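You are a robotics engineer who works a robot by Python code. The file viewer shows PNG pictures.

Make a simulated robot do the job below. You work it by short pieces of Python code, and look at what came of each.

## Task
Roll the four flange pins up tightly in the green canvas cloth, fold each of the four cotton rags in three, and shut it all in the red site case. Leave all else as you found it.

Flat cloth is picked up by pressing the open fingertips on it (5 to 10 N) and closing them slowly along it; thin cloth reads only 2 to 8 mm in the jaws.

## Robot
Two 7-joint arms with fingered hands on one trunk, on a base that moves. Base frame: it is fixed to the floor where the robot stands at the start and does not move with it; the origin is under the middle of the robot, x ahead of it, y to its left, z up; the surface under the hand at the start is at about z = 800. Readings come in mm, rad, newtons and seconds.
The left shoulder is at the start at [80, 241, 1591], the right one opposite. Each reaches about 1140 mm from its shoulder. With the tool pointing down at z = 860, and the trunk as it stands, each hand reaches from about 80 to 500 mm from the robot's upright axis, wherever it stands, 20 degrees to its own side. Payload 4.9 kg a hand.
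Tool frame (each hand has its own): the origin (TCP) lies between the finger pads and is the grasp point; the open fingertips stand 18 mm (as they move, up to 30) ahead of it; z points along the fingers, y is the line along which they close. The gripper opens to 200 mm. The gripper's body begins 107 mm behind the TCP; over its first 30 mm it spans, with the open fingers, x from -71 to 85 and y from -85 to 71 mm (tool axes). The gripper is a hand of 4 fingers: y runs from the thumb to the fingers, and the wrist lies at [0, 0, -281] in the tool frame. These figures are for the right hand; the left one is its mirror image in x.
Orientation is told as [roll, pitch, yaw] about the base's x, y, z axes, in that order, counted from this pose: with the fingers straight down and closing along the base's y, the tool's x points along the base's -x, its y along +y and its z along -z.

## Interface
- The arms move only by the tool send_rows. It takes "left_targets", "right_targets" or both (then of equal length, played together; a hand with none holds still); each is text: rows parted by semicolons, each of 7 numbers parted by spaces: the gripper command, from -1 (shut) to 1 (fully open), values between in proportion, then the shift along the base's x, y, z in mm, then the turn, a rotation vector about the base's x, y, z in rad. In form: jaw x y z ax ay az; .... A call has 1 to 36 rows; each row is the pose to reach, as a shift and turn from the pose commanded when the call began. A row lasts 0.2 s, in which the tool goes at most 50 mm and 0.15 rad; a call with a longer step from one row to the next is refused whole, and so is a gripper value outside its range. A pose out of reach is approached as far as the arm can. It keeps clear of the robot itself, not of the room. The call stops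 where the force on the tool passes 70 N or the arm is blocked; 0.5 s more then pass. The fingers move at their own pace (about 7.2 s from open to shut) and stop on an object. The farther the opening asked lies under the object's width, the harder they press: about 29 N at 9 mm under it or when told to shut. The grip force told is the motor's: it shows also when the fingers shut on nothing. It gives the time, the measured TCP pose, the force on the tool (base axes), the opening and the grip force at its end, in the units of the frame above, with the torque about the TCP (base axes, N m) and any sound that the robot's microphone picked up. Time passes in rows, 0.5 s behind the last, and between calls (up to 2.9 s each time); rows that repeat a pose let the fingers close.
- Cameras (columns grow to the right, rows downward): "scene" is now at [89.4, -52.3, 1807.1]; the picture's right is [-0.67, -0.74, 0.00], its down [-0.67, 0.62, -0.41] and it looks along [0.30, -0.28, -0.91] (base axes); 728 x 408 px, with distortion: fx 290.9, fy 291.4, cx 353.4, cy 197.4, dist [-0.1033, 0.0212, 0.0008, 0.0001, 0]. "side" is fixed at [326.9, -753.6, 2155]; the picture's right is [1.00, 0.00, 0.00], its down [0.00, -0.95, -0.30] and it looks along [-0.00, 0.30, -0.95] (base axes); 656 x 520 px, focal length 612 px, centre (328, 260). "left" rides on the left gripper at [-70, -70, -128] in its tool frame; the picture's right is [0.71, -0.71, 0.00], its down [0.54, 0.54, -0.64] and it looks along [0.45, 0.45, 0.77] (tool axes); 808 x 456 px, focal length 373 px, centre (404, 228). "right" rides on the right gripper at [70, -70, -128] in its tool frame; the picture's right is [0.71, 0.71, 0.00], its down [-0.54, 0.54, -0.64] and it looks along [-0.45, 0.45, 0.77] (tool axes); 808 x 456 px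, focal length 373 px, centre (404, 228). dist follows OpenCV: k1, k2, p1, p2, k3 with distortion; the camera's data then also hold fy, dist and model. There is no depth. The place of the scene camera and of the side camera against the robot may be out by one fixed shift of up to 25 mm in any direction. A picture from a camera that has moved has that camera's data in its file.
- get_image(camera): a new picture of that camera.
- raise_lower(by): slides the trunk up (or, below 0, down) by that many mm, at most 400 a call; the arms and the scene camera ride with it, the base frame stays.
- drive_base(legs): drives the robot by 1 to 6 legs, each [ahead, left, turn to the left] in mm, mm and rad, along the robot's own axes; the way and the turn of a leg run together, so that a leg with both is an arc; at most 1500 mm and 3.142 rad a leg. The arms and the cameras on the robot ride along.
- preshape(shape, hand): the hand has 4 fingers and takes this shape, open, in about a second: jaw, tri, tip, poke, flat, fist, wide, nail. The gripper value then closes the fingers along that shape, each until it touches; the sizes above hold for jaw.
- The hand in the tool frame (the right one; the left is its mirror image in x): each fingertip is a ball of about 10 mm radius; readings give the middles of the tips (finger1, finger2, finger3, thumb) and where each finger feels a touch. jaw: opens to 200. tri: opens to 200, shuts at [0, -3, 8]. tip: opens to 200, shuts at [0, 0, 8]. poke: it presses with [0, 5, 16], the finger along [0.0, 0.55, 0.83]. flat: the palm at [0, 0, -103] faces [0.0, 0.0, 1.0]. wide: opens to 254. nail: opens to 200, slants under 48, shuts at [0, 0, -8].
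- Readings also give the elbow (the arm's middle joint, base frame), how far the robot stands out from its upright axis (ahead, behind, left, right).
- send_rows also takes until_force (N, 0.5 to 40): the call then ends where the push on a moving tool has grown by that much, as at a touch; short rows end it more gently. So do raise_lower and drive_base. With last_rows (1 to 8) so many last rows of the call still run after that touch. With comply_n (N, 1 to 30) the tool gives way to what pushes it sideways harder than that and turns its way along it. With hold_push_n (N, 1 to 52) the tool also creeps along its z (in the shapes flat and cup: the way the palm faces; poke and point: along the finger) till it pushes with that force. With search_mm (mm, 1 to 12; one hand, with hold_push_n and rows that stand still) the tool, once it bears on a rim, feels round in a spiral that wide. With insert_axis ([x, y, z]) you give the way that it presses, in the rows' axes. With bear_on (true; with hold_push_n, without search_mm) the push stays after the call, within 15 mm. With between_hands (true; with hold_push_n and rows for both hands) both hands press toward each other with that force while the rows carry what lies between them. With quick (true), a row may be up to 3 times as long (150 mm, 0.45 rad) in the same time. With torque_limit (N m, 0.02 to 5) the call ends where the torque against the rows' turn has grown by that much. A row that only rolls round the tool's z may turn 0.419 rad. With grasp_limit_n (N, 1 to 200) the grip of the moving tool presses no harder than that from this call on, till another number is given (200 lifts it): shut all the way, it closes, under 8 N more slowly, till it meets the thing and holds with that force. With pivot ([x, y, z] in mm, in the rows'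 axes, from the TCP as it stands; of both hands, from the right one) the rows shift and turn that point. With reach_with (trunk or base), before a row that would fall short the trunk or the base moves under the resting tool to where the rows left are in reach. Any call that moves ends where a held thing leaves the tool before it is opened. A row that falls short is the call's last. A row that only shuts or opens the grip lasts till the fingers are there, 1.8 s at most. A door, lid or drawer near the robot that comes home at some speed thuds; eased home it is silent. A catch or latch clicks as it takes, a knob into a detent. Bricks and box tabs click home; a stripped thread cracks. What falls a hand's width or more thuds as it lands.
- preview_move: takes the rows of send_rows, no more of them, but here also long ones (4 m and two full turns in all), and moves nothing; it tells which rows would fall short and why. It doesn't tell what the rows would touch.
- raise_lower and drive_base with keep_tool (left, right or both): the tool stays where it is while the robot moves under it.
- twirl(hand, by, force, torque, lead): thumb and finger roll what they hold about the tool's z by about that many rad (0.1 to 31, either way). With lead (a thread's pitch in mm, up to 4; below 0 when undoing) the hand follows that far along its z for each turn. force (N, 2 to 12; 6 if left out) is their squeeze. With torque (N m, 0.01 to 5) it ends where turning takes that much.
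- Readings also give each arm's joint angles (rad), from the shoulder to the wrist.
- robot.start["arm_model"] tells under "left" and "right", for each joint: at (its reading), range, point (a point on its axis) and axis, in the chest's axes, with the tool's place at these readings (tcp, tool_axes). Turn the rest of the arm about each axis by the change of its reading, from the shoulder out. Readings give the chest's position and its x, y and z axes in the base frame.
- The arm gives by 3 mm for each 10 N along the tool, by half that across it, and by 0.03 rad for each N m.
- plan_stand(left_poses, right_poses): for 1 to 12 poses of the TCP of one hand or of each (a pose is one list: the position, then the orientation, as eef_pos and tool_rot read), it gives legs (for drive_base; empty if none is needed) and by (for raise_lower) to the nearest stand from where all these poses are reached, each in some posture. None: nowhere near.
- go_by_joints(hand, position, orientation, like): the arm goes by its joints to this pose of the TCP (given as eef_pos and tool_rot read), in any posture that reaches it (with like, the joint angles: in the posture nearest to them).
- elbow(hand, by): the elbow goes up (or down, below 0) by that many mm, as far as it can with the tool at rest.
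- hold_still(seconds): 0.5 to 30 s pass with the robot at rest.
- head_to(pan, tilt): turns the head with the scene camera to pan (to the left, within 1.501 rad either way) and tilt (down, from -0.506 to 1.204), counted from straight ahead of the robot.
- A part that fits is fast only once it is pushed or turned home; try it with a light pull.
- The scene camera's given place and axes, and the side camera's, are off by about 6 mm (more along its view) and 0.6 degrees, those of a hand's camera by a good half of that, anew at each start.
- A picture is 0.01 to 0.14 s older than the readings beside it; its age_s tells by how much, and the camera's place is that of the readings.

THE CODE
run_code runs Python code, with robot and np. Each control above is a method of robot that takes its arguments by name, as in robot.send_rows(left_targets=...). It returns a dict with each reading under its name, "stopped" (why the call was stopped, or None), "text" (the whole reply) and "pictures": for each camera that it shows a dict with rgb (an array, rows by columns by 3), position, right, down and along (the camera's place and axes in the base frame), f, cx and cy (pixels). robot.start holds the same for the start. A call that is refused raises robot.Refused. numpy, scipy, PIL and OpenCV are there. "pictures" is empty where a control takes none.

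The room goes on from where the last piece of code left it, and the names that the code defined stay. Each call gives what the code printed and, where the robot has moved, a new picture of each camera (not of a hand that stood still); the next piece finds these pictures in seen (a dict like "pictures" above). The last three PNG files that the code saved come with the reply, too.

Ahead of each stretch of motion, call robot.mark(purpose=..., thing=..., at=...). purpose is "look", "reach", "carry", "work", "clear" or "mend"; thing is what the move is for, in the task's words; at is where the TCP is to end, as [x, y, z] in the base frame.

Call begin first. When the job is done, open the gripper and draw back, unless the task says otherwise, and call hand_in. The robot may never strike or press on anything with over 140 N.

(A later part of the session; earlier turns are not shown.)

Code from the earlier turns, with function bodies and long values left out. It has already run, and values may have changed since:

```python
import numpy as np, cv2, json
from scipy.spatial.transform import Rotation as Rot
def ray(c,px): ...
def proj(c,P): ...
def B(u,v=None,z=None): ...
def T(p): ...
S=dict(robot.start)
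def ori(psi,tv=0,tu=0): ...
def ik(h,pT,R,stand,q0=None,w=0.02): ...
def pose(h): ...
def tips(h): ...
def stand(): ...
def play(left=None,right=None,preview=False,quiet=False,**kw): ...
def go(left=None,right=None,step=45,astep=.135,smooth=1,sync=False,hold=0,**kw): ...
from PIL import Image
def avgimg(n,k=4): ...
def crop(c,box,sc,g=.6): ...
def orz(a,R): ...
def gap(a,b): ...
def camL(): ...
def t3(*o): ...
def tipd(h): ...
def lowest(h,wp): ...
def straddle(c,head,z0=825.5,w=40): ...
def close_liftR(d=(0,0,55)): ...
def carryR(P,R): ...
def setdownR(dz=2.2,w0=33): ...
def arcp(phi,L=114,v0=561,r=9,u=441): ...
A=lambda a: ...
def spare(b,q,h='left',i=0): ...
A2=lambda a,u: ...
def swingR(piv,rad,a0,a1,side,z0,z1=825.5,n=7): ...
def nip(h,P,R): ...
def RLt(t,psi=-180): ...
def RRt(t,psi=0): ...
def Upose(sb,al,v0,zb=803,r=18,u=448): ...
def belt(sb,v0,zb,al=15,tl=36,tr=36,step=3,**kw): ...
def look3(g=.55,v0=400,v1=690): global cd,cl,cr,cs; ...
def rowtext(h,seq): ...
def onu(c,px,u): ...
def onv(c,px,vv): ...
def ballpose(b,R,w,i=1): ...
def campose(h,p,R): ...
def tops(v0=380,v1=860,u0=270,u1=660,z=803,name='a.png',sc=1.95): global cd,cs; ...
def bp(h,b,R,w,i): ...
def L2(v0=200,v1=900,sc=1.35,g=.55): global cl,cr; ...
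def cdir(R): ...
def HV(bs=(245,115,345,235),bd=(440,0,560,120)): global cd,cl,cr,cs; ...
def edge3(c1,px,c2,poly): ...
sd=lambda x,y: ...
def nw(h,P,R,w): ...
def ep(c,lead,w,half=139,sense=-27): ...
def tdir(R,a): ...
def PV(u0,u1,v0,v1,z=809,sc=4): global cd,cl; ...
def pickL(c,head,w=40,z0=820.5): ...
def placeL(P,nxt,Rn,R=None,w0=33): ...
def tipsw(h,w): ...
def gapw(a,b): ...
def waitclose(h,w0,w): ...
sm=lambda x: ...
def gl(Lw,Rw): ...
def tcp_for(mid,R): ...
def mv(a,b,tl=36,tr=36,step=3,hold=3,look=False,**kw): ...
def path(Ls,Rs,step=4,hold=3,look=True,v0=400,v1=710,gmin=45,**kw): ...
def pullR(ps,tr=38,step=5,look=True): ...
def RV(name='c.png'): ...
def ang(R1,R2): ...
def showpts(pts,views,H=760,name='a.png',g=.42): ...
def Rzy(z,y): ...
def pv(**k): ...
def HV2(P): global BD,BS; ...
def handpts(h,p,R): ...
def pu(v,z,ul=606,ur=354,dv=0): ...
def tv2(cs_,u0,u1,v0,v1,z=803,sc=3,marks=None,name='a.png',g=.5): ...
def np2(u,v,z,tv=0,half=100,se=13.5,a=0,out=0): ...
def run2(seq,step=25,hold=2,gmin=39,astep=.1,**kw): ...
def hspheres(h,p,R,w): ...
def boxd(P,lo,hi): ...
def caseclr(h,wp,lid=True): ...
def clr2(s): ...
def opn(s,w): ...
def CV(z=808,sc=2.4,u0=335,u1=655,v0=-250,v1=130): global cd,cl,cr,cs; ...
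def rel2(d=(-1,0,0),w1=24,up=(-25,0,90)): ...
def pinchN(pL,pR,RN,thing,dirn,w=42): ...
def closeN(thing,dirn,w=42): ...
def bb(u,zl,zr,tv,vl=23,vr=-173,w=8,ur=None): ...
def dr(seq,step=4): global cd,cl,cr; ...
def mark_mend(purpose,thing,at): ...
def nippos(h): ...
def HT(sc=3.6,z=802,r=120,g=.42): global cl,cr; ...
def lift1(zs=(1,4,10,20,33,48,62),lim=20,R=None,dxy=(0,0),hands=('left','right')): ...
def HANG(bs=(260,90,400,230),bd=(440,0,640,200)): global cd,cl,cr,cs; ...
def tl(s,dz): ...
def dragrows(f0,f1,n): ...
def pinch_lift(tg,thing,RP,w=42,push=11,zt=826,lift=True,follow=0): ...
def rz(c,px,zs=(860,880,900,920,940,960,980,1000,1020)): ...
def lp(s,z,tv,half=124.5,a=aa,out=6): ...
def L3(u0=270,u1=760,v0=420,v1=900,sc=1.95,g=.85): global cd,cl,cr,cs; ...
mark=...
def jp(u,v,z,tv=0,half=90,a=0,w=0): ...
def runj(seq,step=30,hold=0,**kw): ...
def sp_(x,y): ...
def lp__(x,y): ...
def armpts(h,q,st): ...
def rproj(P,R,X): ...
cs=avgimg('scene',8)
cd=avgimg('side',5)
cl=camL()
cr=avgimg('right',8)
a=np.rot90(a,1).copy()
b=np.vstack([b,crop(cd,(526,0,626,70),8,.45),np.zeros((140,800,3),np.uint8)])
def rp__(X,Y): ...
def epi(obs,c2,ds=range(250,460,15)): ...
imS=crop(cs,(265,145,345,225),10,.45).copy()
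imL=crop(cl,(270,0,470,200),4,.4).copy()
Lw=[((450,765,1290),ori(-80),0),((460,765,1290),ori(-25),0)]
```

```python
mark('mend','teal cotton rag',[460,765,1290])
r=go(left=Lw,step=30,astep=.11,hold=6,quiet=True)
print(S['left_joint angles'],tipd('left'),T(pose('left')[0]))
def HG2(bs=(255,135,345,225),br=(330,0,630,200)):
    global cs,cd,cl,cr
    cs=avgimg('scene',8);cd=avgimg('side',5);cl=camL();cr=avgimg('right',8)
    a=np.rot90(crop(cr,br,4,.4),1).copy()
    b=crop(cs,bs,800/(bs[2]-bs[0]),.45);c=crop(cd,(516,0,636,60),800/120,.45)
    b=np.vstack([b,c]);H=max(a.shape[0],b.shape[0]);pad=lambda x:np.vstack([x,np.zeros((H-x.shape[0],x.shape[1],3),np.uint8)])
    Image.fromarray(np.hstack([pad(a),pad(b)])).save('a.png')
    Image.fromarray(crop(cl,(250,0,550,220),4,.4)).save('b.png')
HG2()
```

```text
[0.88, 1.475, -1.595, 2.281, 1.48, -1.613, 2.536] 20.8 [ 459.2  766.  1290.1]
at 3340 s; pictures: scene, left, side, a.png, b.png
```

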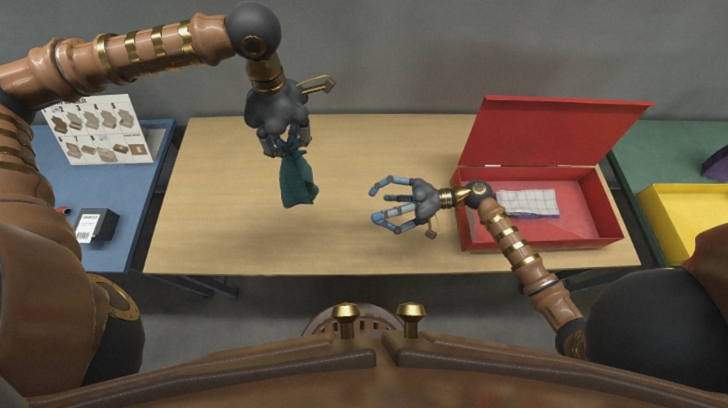

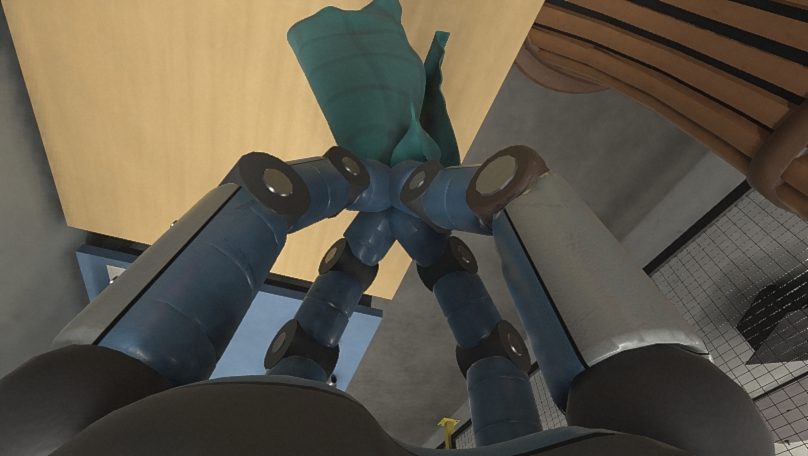

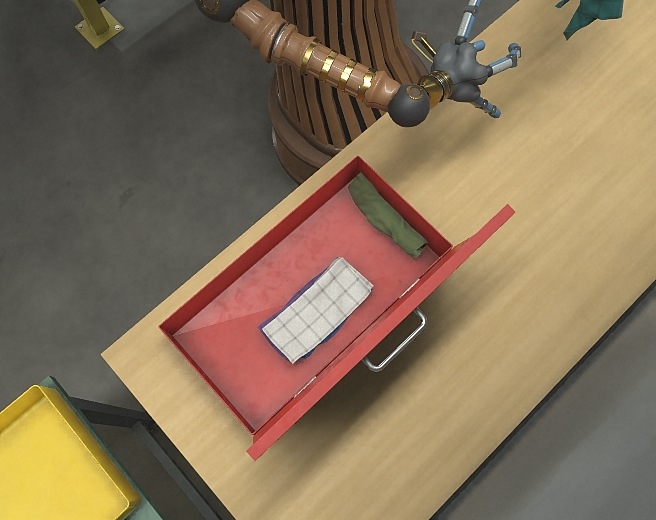

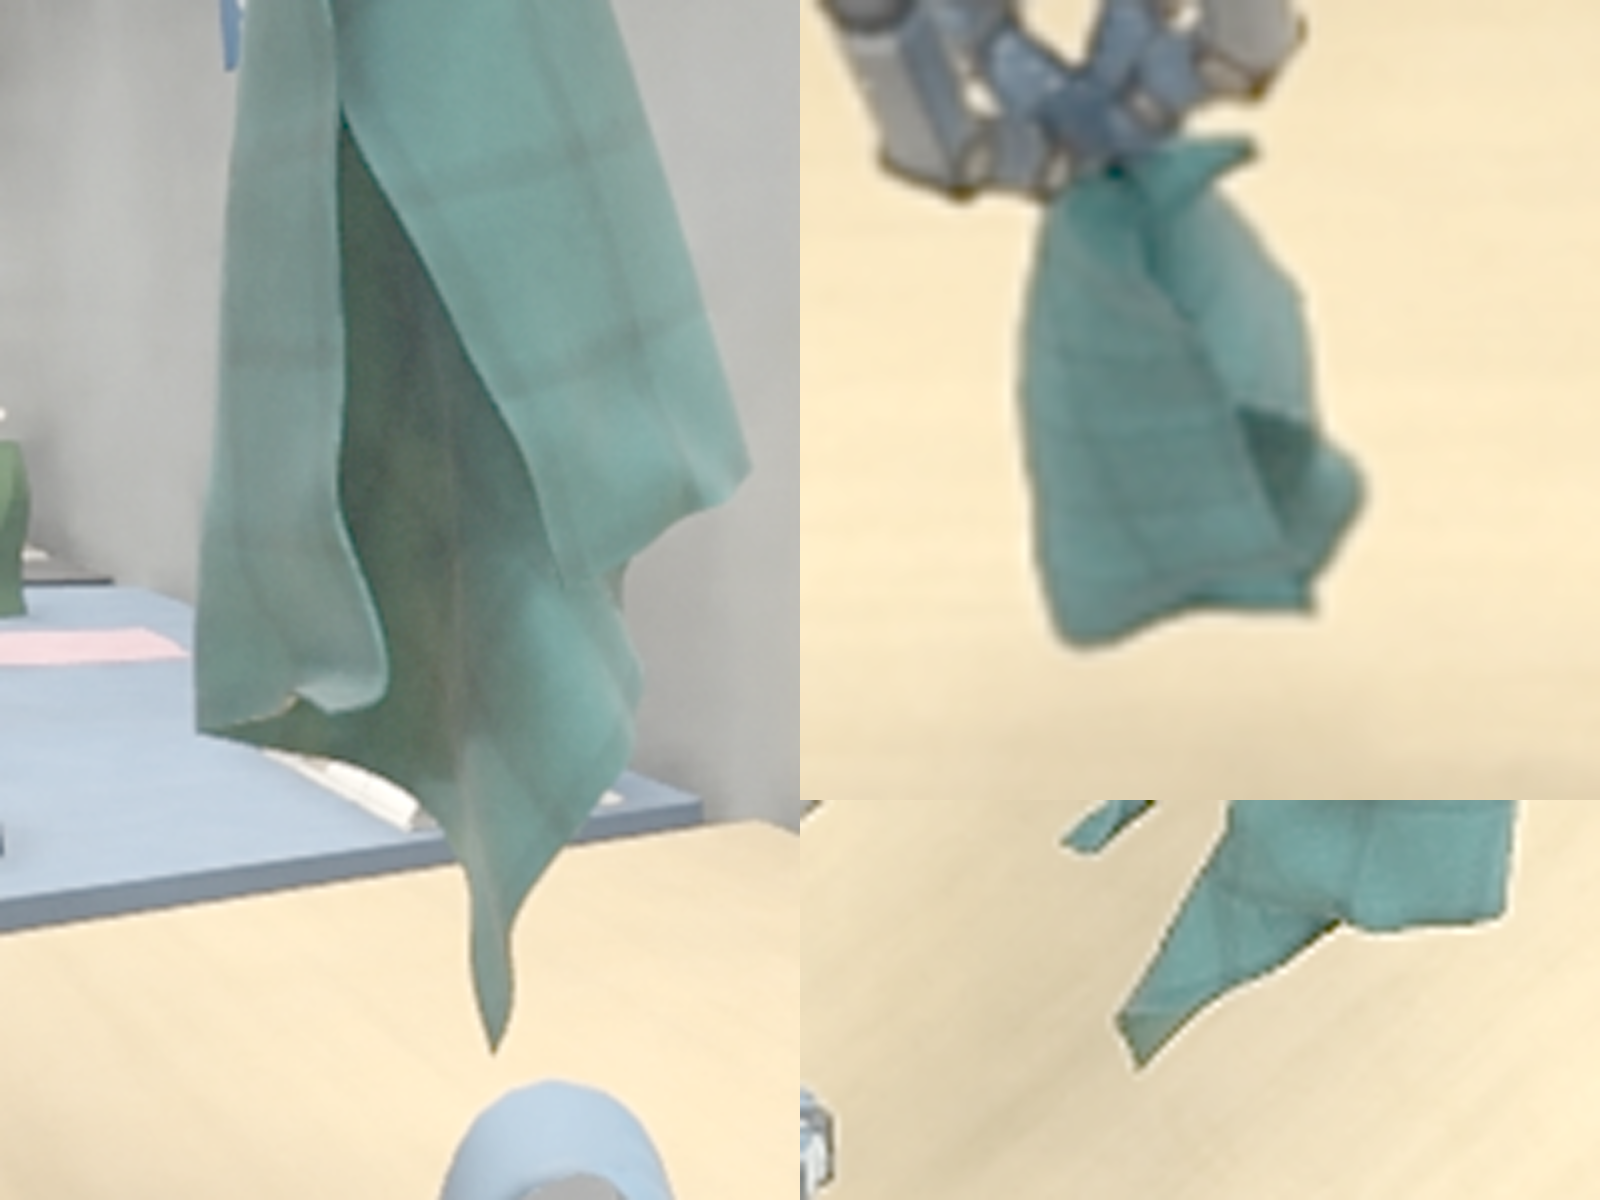

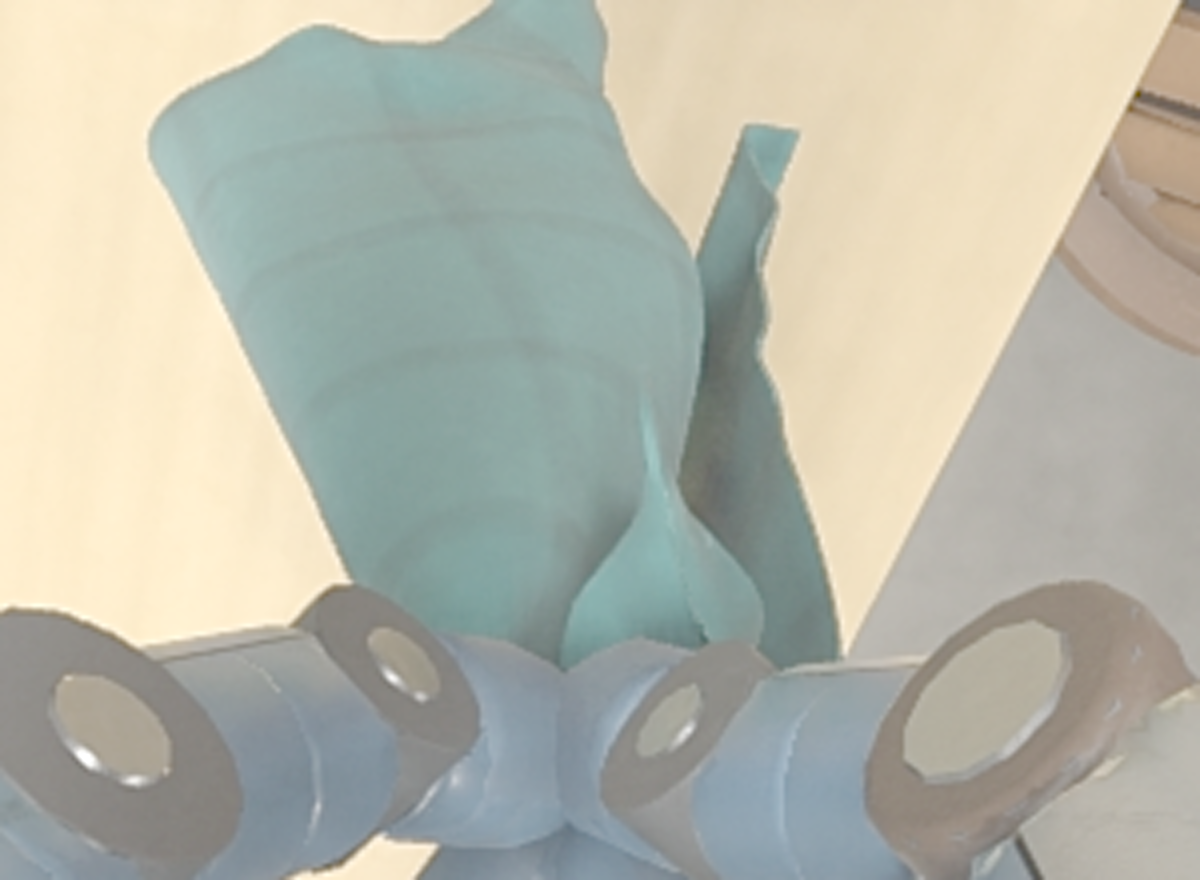

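```python
def rp__(X,Y): return (cr,(330+(1199-Y)/4,X/4))
def sp_(x,y): return (cs,(255+(x-800)/8.889,135+y/8.889))
def dp_(x,y): return (cd,(516+(x-800)/6.667,(y-800)/6.667))
def lp__(x,y): return (cl,(250+x/4,y/4))
imS=crop(cs,(255,135,345,225),800/90,.45).copy();imL=crop(cl,(250,0,550,200),4,.4).copy()
for (X,Y),col in (((570,590),(255,0,0)),((520,440),(0,0,255)),((460,330),(255,0,255)),((385,690),(0,0,0)),((338,480),(255,128,0)),((635,740),(255,255,255)),((690,515),(255,255,0))):
    L=epi(rp__(X,Y),cs,range(270,420,10));print((X,Y),[l[0] for l in L][::3])
    for i,l in enumerate(L): cv2.circle(imS,(int((l[1][0]-255)*8.889),int((l[1][1]-135)*8.889)),5 if i%3==0 else 2,col,-1)
    for i,l in enumerate(epi(rp__(X,Y),cl,range(270,420,10))): cv2.circle(imL,(int((l[1][0]-250)*4),int((l[1][1])*4)),5 if i%3==0 else 2,col,-1)
Image.fromarray(np.hstack([imS,imL[:,:1100]])).save('a.png');print(nippos('left'))
```

```text
(570, 590) [[441, 665, 1080], [455, 691, 1077], [469, 717, 1074], [484, 743, 1071], [498, 769, 1067]]
(520, 440) [[435, 670, 1105], [448, 696, 1104], [462, 723, 1104], [476, 750, 1103], [489, 776, 1103]]
(460, 330) [[427, 673, 1122], [440, 700, 1123], [452, 727, 1124], [465, 755, 1126], [478, 782, 1127]]
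(385, 690) [[411, 676, 1064], [422, 703, 1059], [434, 731, 1053], [445, 758, 1048], [456, 786, 1043]]
(338, 480) [[408, 681, 1098], [419, 709, 1096], [429, 737, 1095], [440, 765, 1094], [451, 793, 1092]]
(635, 740) [[448, 656, 1055], [463, 681, 1049], [478, 706, 1043], [493, 731, 1037], [508, 757, 1030]]
(690, 515) [[459, 655, 1094], [475, 680, 1092], [492, 705, 1090], [508, 730, 1088], [524, 755, 1086]]
[ 458.4  768.8 1283.9]
at 3340 s; pictures: a.png
```

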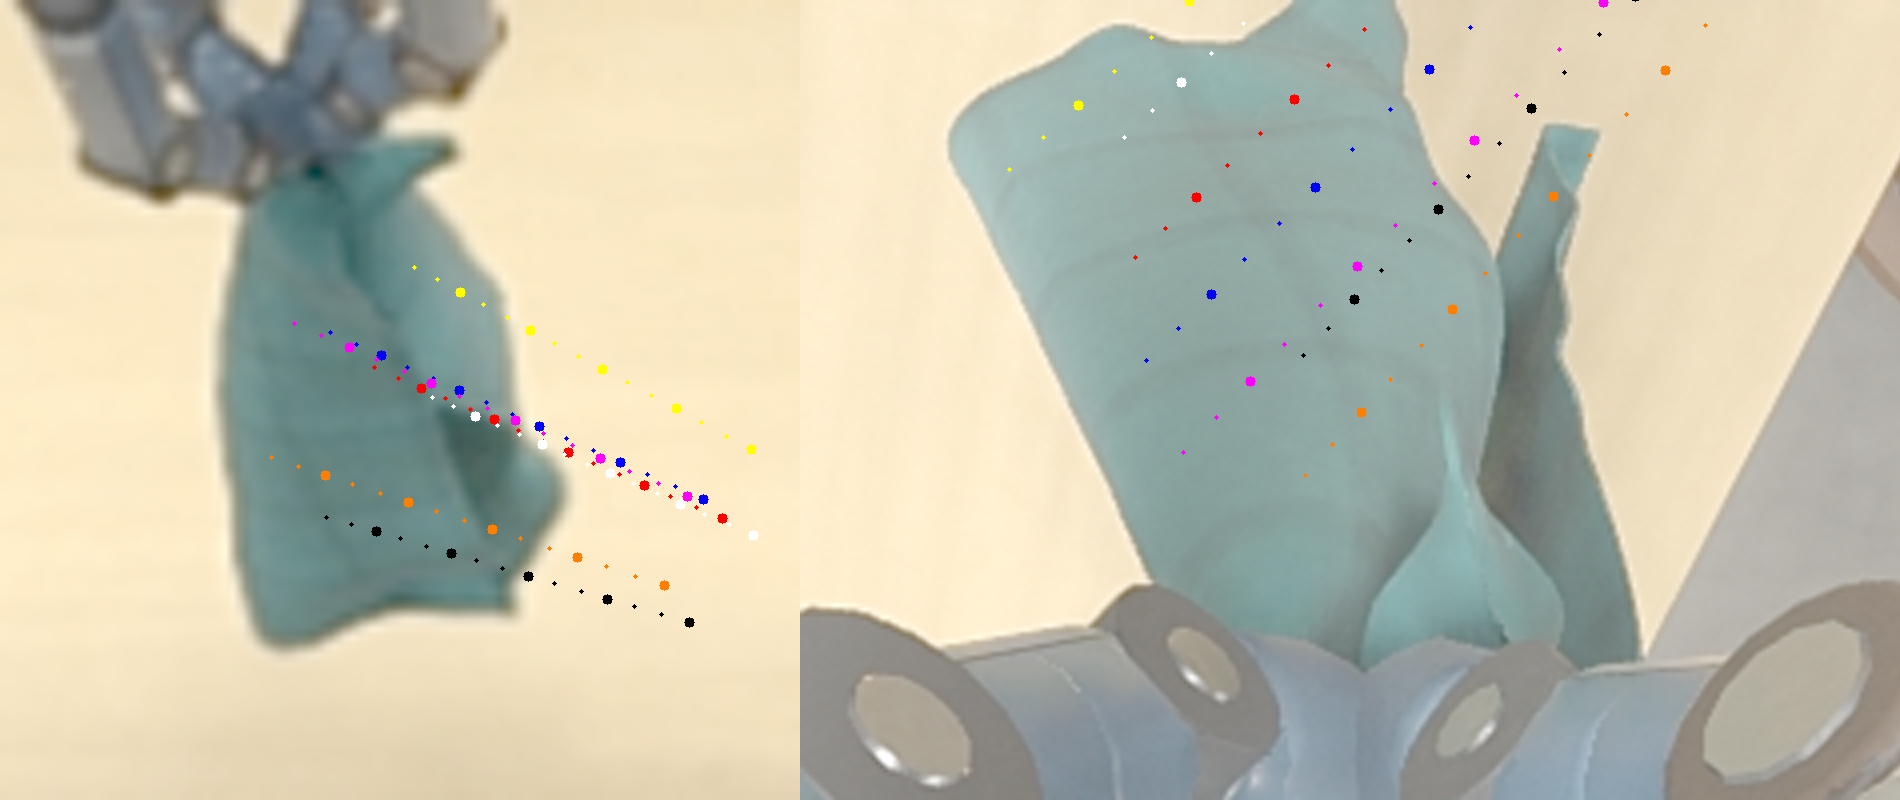

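```python
RG=ori(-90,0,92)
Rw=[nw('right',(420,610,1068),ori(-75,0,85),40),nw('right',(427,695,1080),RG,28)]
Lw=[(T(pose('left')[0]),pose('left')[1],0)]
print(pv(right=Rw),[int(gap(Lw[0],w)) for w in Rw+[nw('right',(427,755,1080),RG,28)]])
mark('mend','teal cotton rag',[427,695,1080])
r=go(right=Rw,step=22,astep=.1,hold=3,quiet=True)
print(tips('right').round().tolist(),T(S['right_elbow']))
HG2(br=(250,0,650,250))
```

```text
OK [174, 108, 71]
[[428.0, 670.0, 1224.0], [451.0, 696.0, 1080.0], [427.0, 681.0, 934.0], [403.0, 696.0, 1080.0]] [  54.5  247.9 1169. ]
at 3343 s; pictures: scene, right, side, a.png, b.png
```

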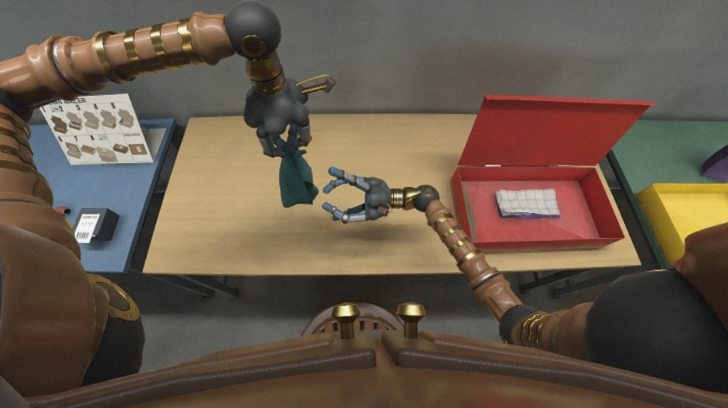

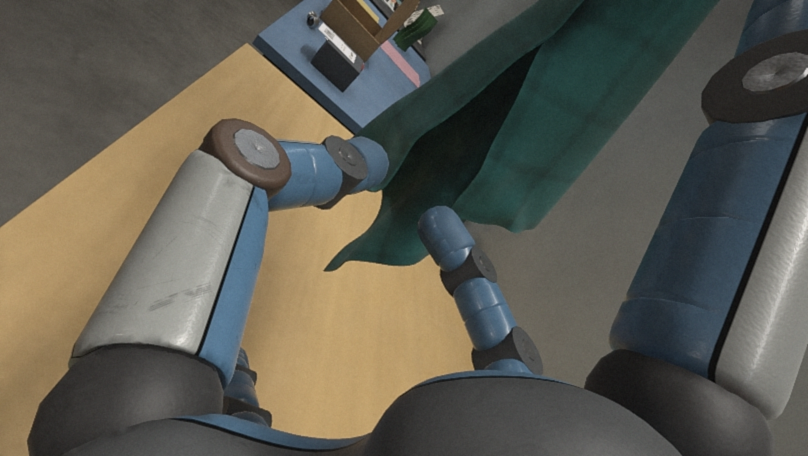

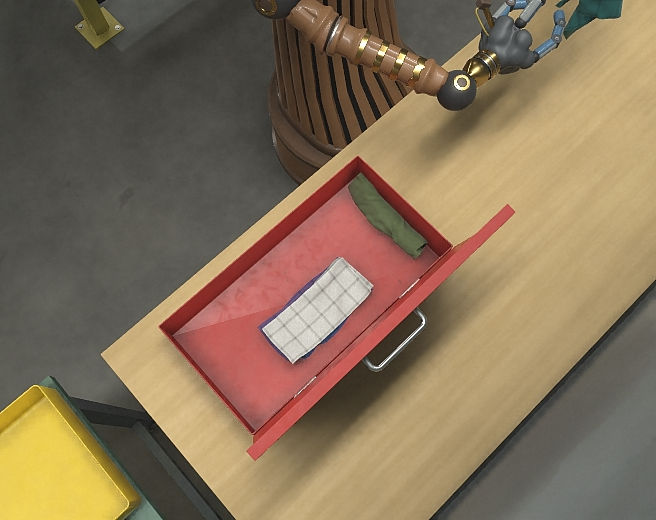

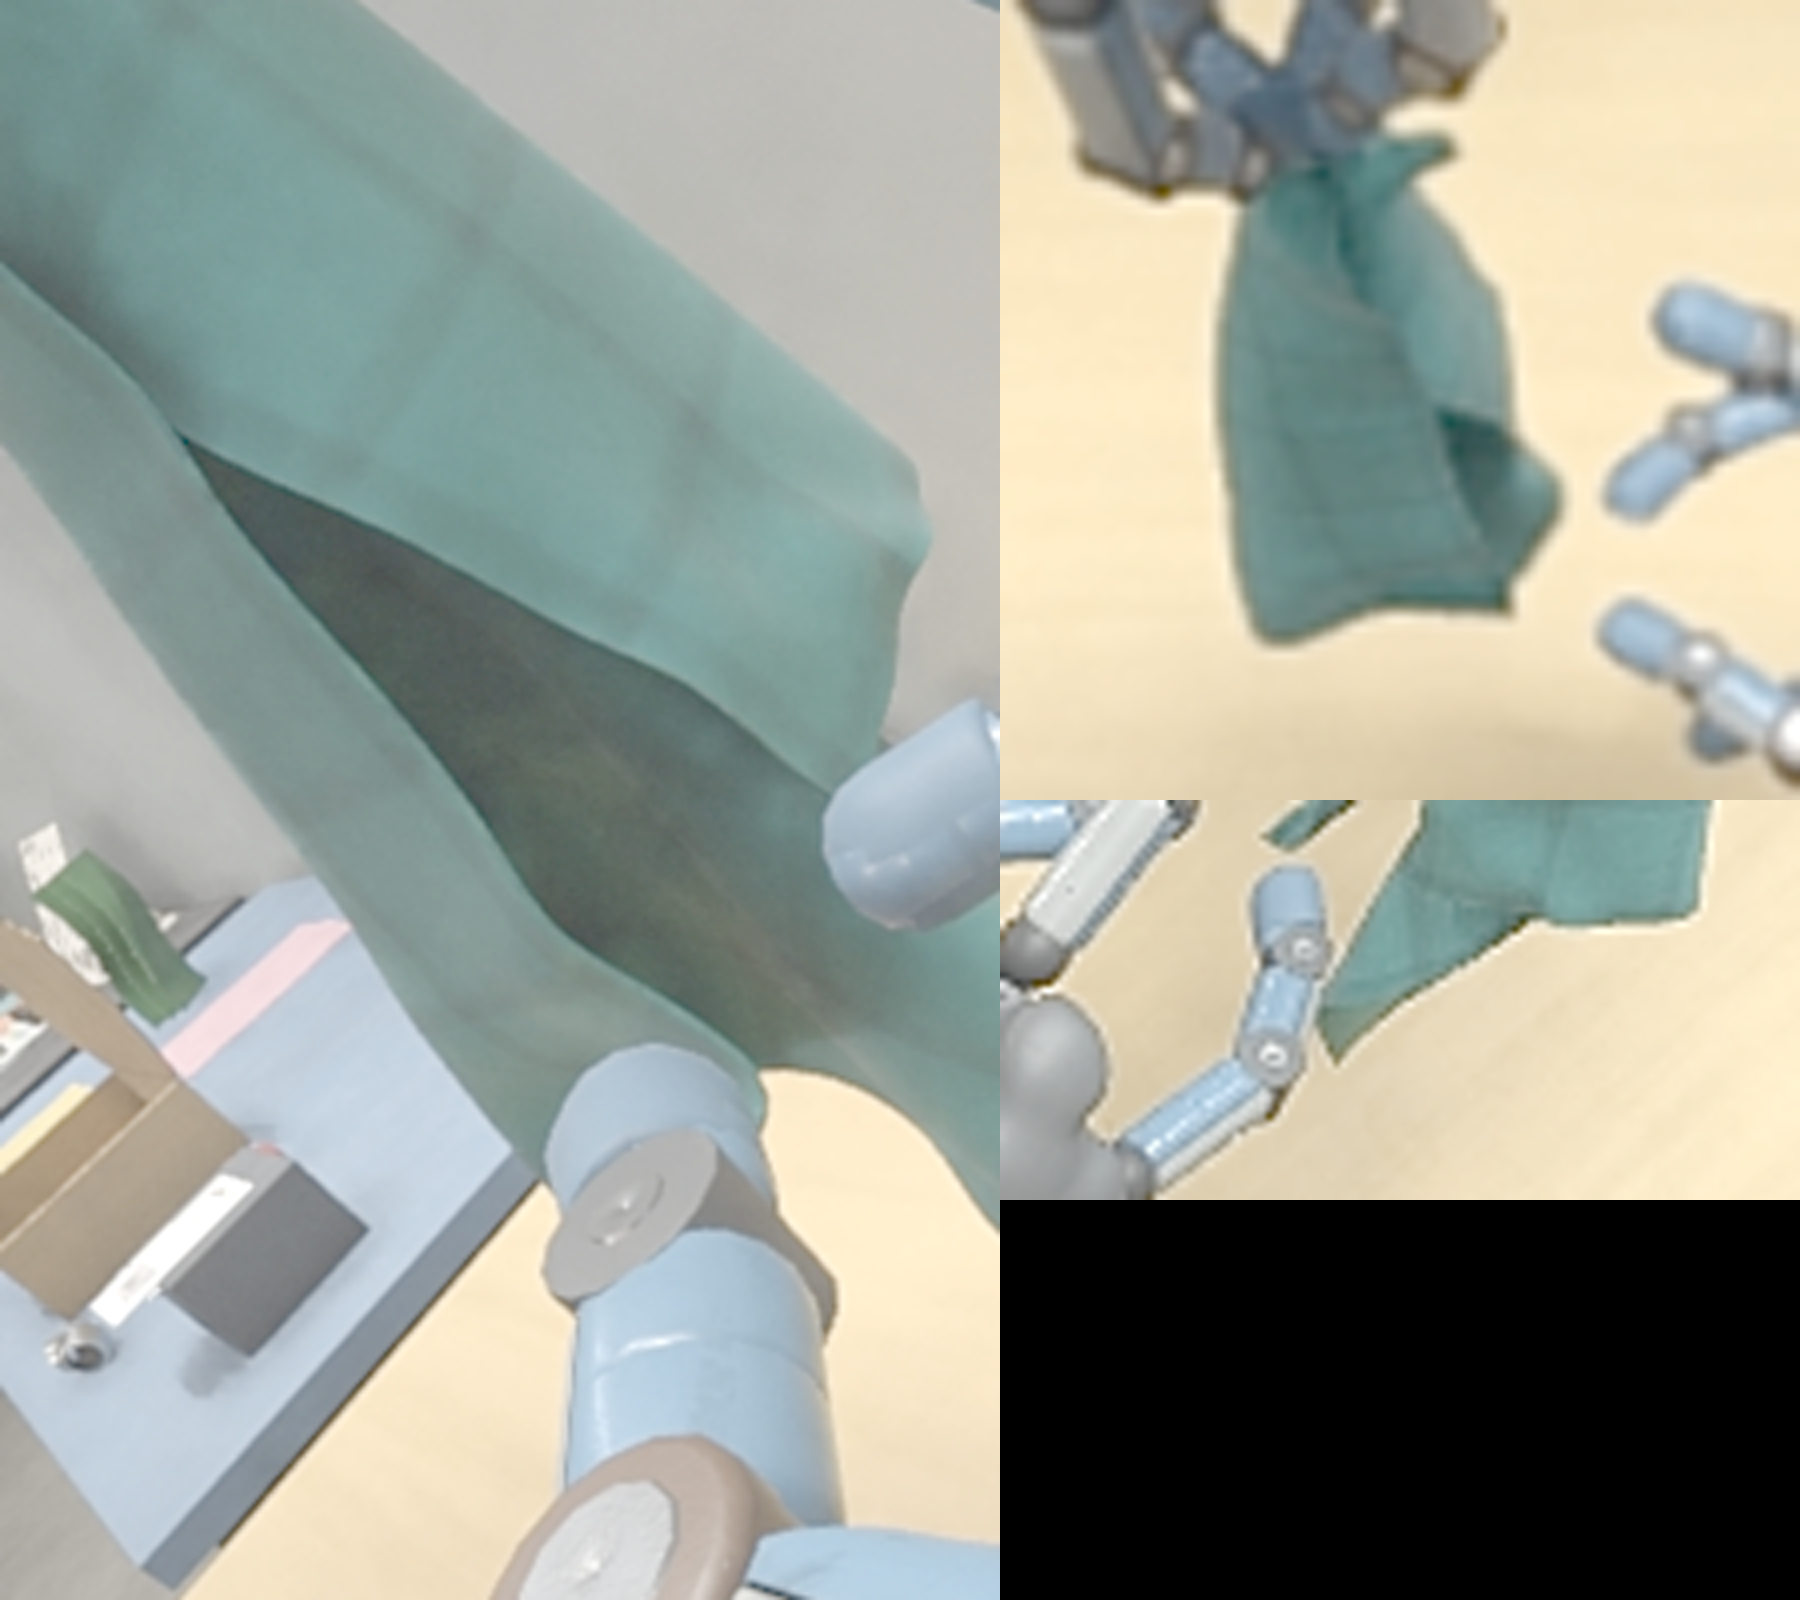

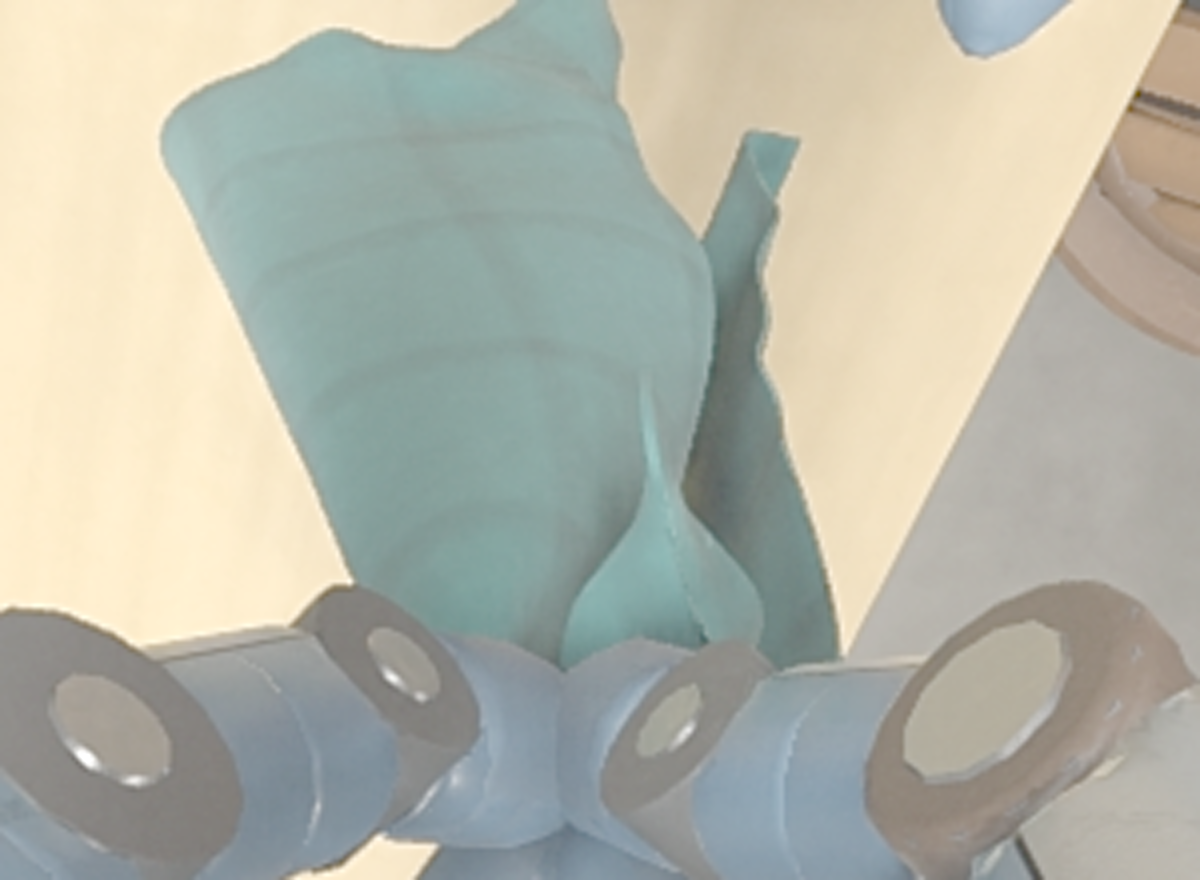

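```python
mark('mend','teal cotton rag',[426,750,1080])
r=go(right=[nw('right',(426,735,1080),RG,27),nw('right',(425,759,1080),RG,25)],step=12,quiet=True)
p,R=pose('right');p=T(p)
r=play(right=[(p,RG,0)]*6,grasp_limit_n=20,quiet=True)
print(tipd('right'),S['right_grasp_force'],S.get('right_touch'),nippos('right'))
HG2(br=(250,0,650,250))
```

```text
19.2 19.8 [None, [0.9, 9.8, 21.8], None, [1.1, -12.2, 22.4]] [ 425.6  763.2 1079.3]
at 3349 s; pictures: scene, right, side, a.png, b.png
```

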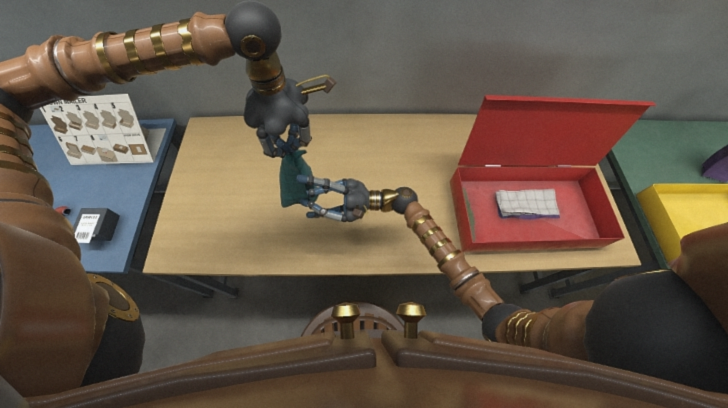

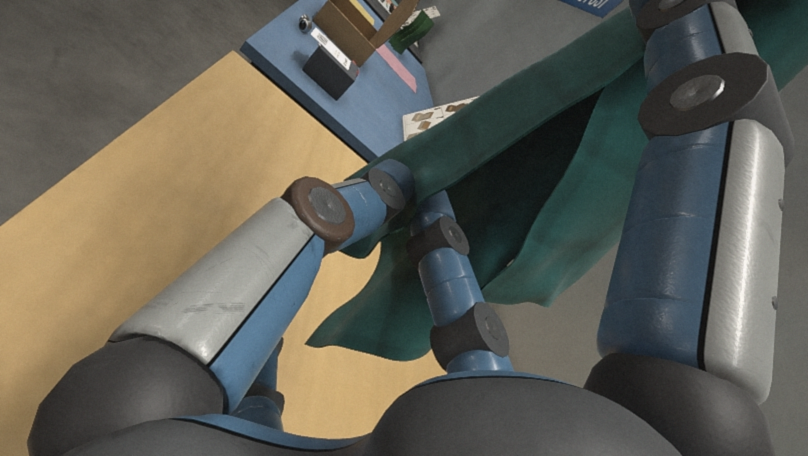

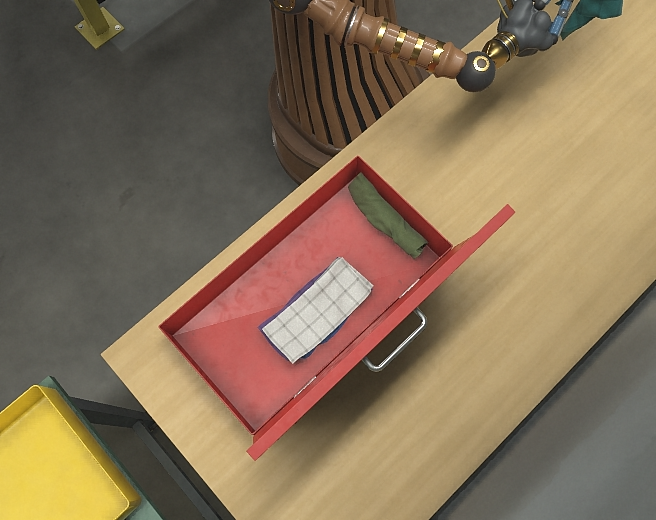

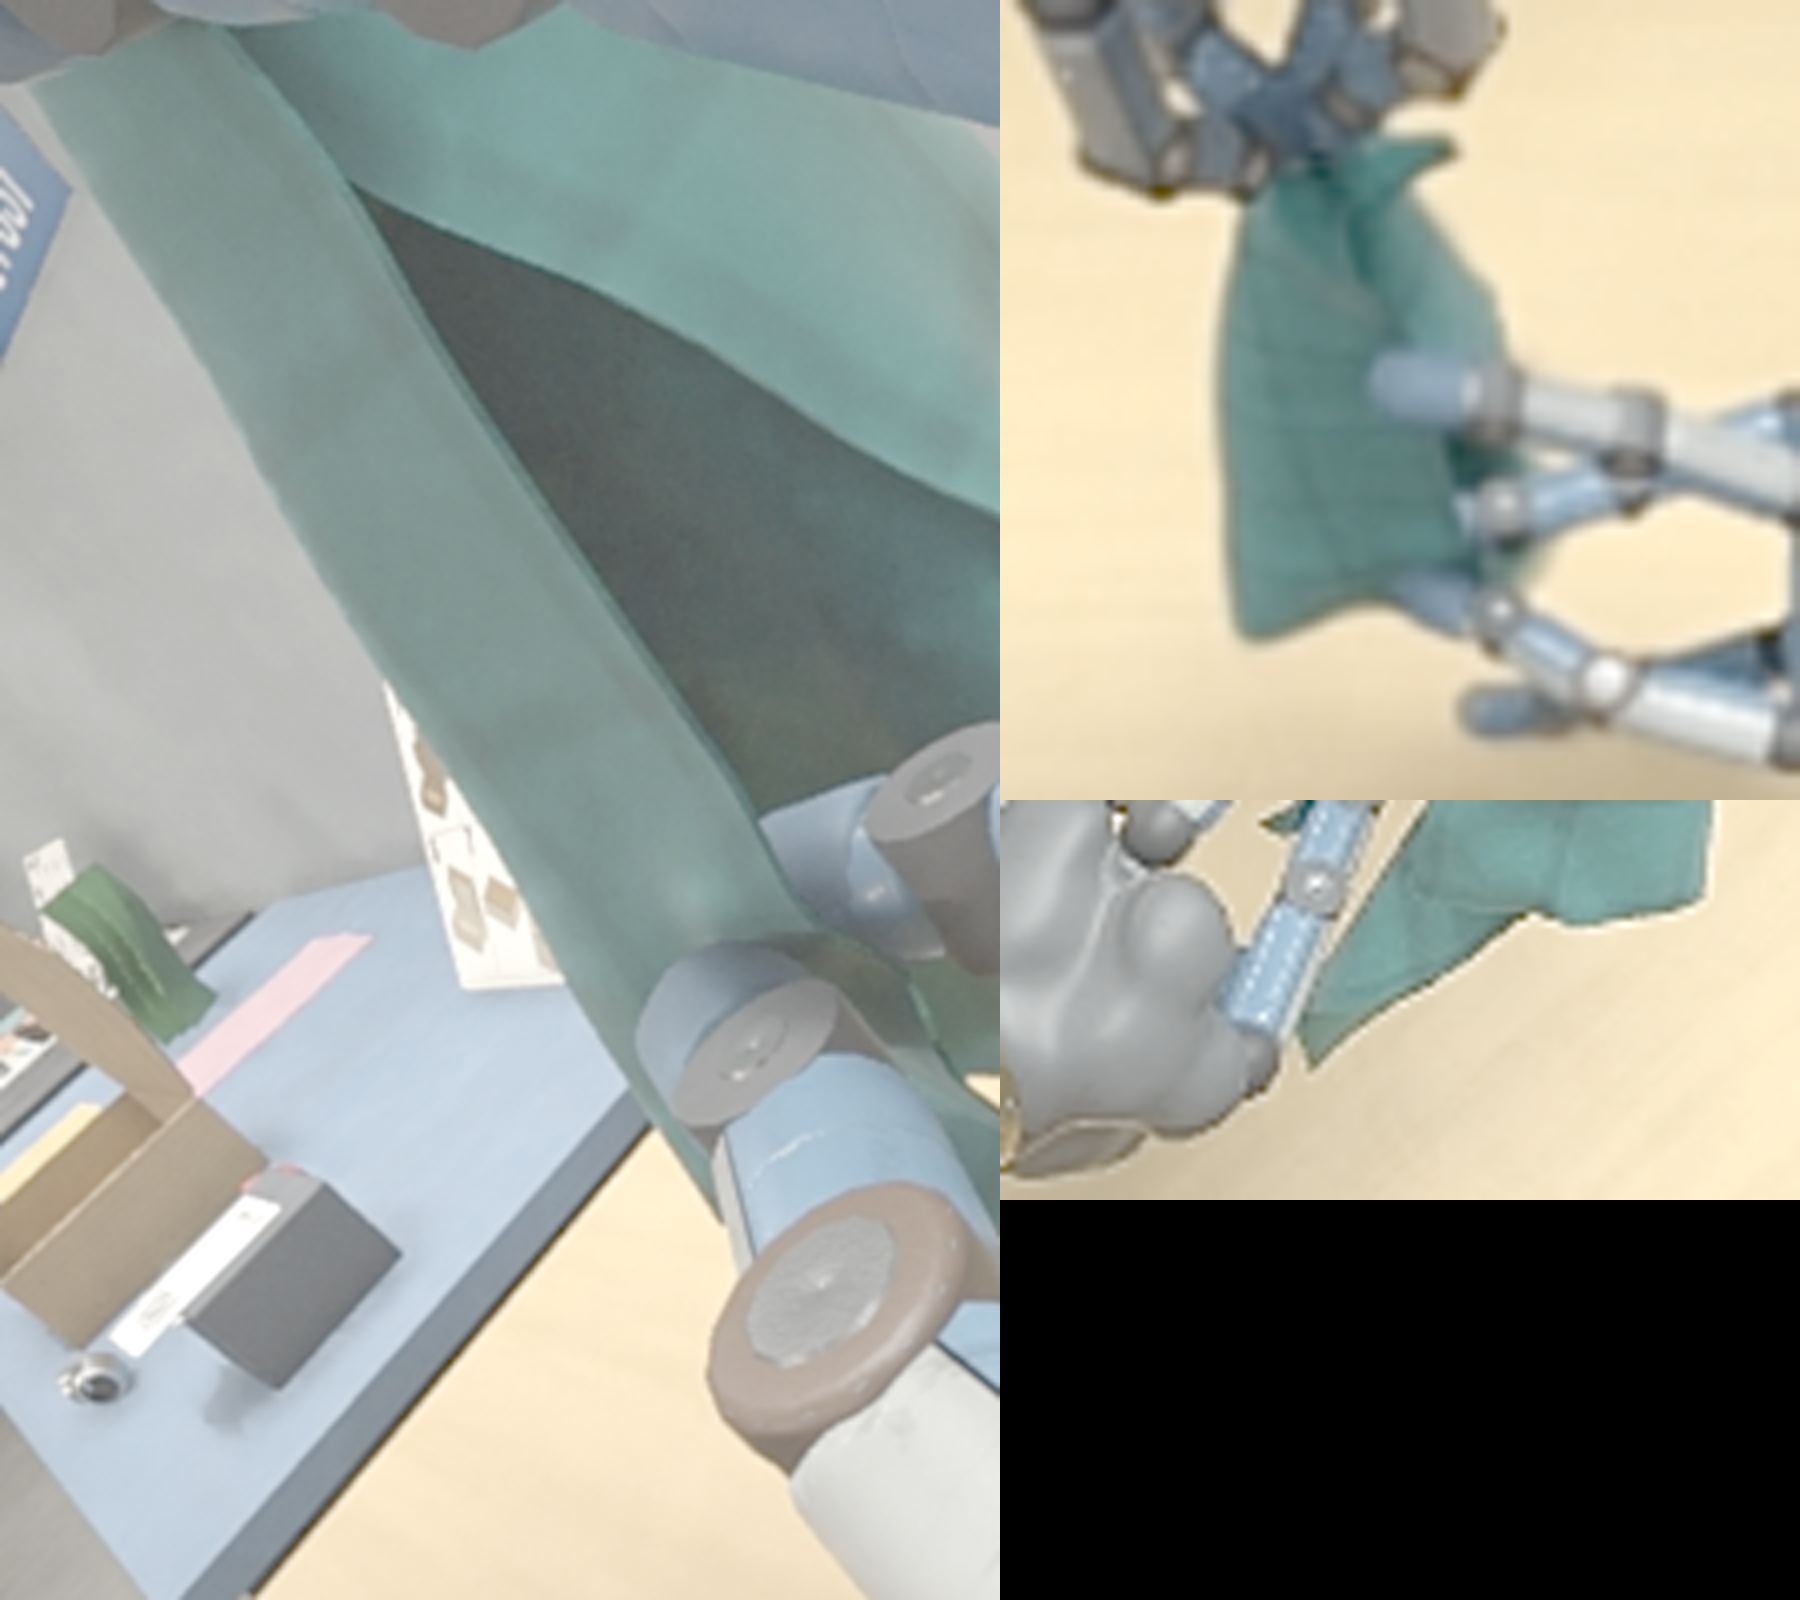

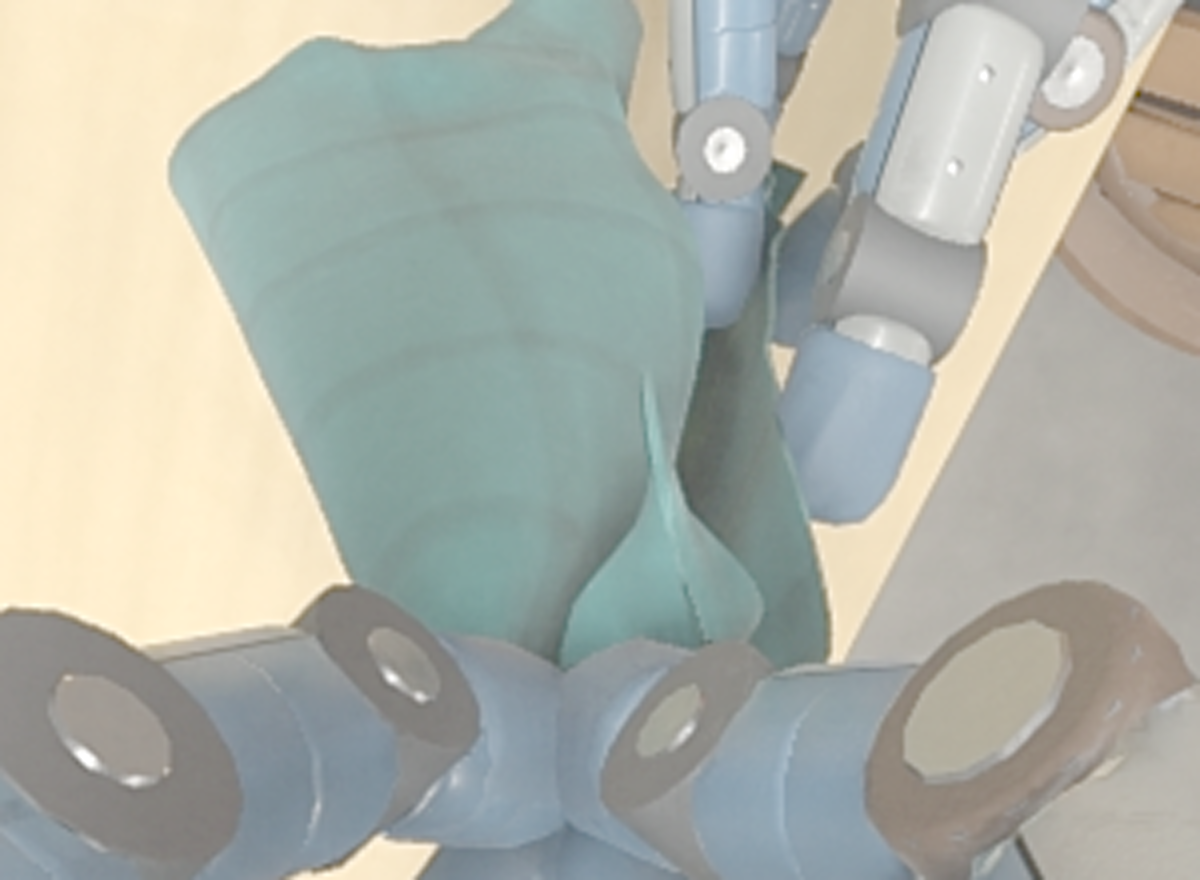

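```python
def jspheres(h,p,R,w):
    s=-1 if h=='left' else 1;o=w/2;P=[]
    for az in (0,90,180,270):
        c=np.array([(9+o,8,10),(38+o*.9,-16,13),(70+o*.6,-48,16),(55,-110,18)],float)
        for a,b in zip(c[:-1],c[1:]):
            for f in np.linspace(0,1,6):
                x=a+(b-a)*f;P.append((x[0]*np.cos(np.radians(az)),x[0]*np.sin(np.radians(az)),x[1],x[2]))
    P+=[(58*np.cos(a),58*np.sin(a),-130,28) for a in np.arange(8)*np.pi/4]+[(70*s,-70,-128,18),(60*s,-60,-155,12),(0,0,-200,45),(0,0,-281,55)]
    P=np.array(P,float);return T(P[:,:3]@R.T+B(np.array(p,float))),P[:,3]
def gapJT(a,b):
    A_,ra=jspheres('left',*a);B_,rb=hspheres('right',*b);return round((np.linalg.norm(A_[:,None]-B_[None],axis=2)-ra[:,None]-rb[None]).min())
def tp2(c,a,phi,psl,outr,se=0,tv=0,half=101.5,outl=0):
    d=Rot.from_euler('z',a,degrees=True).apply([0,np.cos(np.radians(phi)),np.sin(np.radians(phi))])*half;c=np.array(c,float)
    return nip('left',c+d,orz(a,ori(psl,tv,-outl))),nip('right',c-d,orz(a,ori(-90+se,tv,phi+outr)))
cur=((T(pose('left')[0]),pose('left')[1],0),(T(pose('right')[0]),pose('right')[1],0))
print(gapJT(*cur))
seq=[tp2((448,752,1180),-5,72,-28,10),tp2((458,745,1172),-15,52,-32,20,outl=6),tp2((470,740,1160),-32,30,-38,25,outl=10),tp2((480,735,1145),-55,12,-43,22,outl=10),tp2((485,730,1125),-78,0,-45,18,outl=8)]
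for s_ in seq: print(gapJT(*s_),s_[0][0].round(),s_[1][0].round())
print(pv(left=[s[0] for s in seq],right=[s[1] for s in seq],sync=True))
st=stand()
qL=S['left_joint angles'];qR=S['right_joint angles']
for s_ in seq:
    qL,eL,elL=ik('left',s_[0][0],s_[0][1],st,q0=qL);qR,eR,elR=ik('right',s_[1][0],s_[1][1],st,q0=qR)
    print(np.round(qL,1).tolist(),elL.round(),np.round(qR,1).tolist(),elR.round())
```

```text
65
59 [ 451.  780. 1283.] [ 444.  709. 1085.]
68 [ 474.  803. 1258.] [ 438.  674. 1096.]
64 [ 516.  813. 1217.] [ 418.  658. 1116.]
50 [ 560.  791. 1173.] [ 393.  675. 1134.]
36 [ 582.  751. 1132.] [ 382.  709. 1136.]
OK
[0.9, 1.5, -1.6, 2.3, 1.5, -1.6, 2.4] [ 331. 1177. 1560.] [-1.6, -0.3, 1.0, 1.7, 1.7, -1.0, 0.1] [  59.  234. 1175.]
[1.0, 1.4, -1.7, 2.2, 1.5, -1.5, 2.0] [ 297. 1203. 1535.] [-1.4, -0.5, 0.9, 2.0, 1.4, -0.8, 0.5] [  28.  180. 1194.]
[1.0, 1.4, -1.7, 2.0, 1.5, -1.5, 1.4] [ 303. 1193. 1512.] [-1.2, -0.5, 0.6, 2.3, 0.6, -1.0, 1.2] [ -13.  200. 1187.]
[0.8, 1.4, -1.7, 1.8, 1.5, -1.5, 0.9] [ 349. 1146. 1501.] [-1.3, -0.2, 0.5, 2.4, -0.0, -1.6, 1.8] [  30.  315. 1156.]
[0.7, 1.3, -1.8, 1.7, 1.4, -1.4, 0.5] [ 389. 1093. 1492.] [-1.8, 0.2, 1.0, 2.2, -0.3, -2.0, 2.0] [  39.  462. 1163.]
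at 3349 s; pictures: scene, side
```

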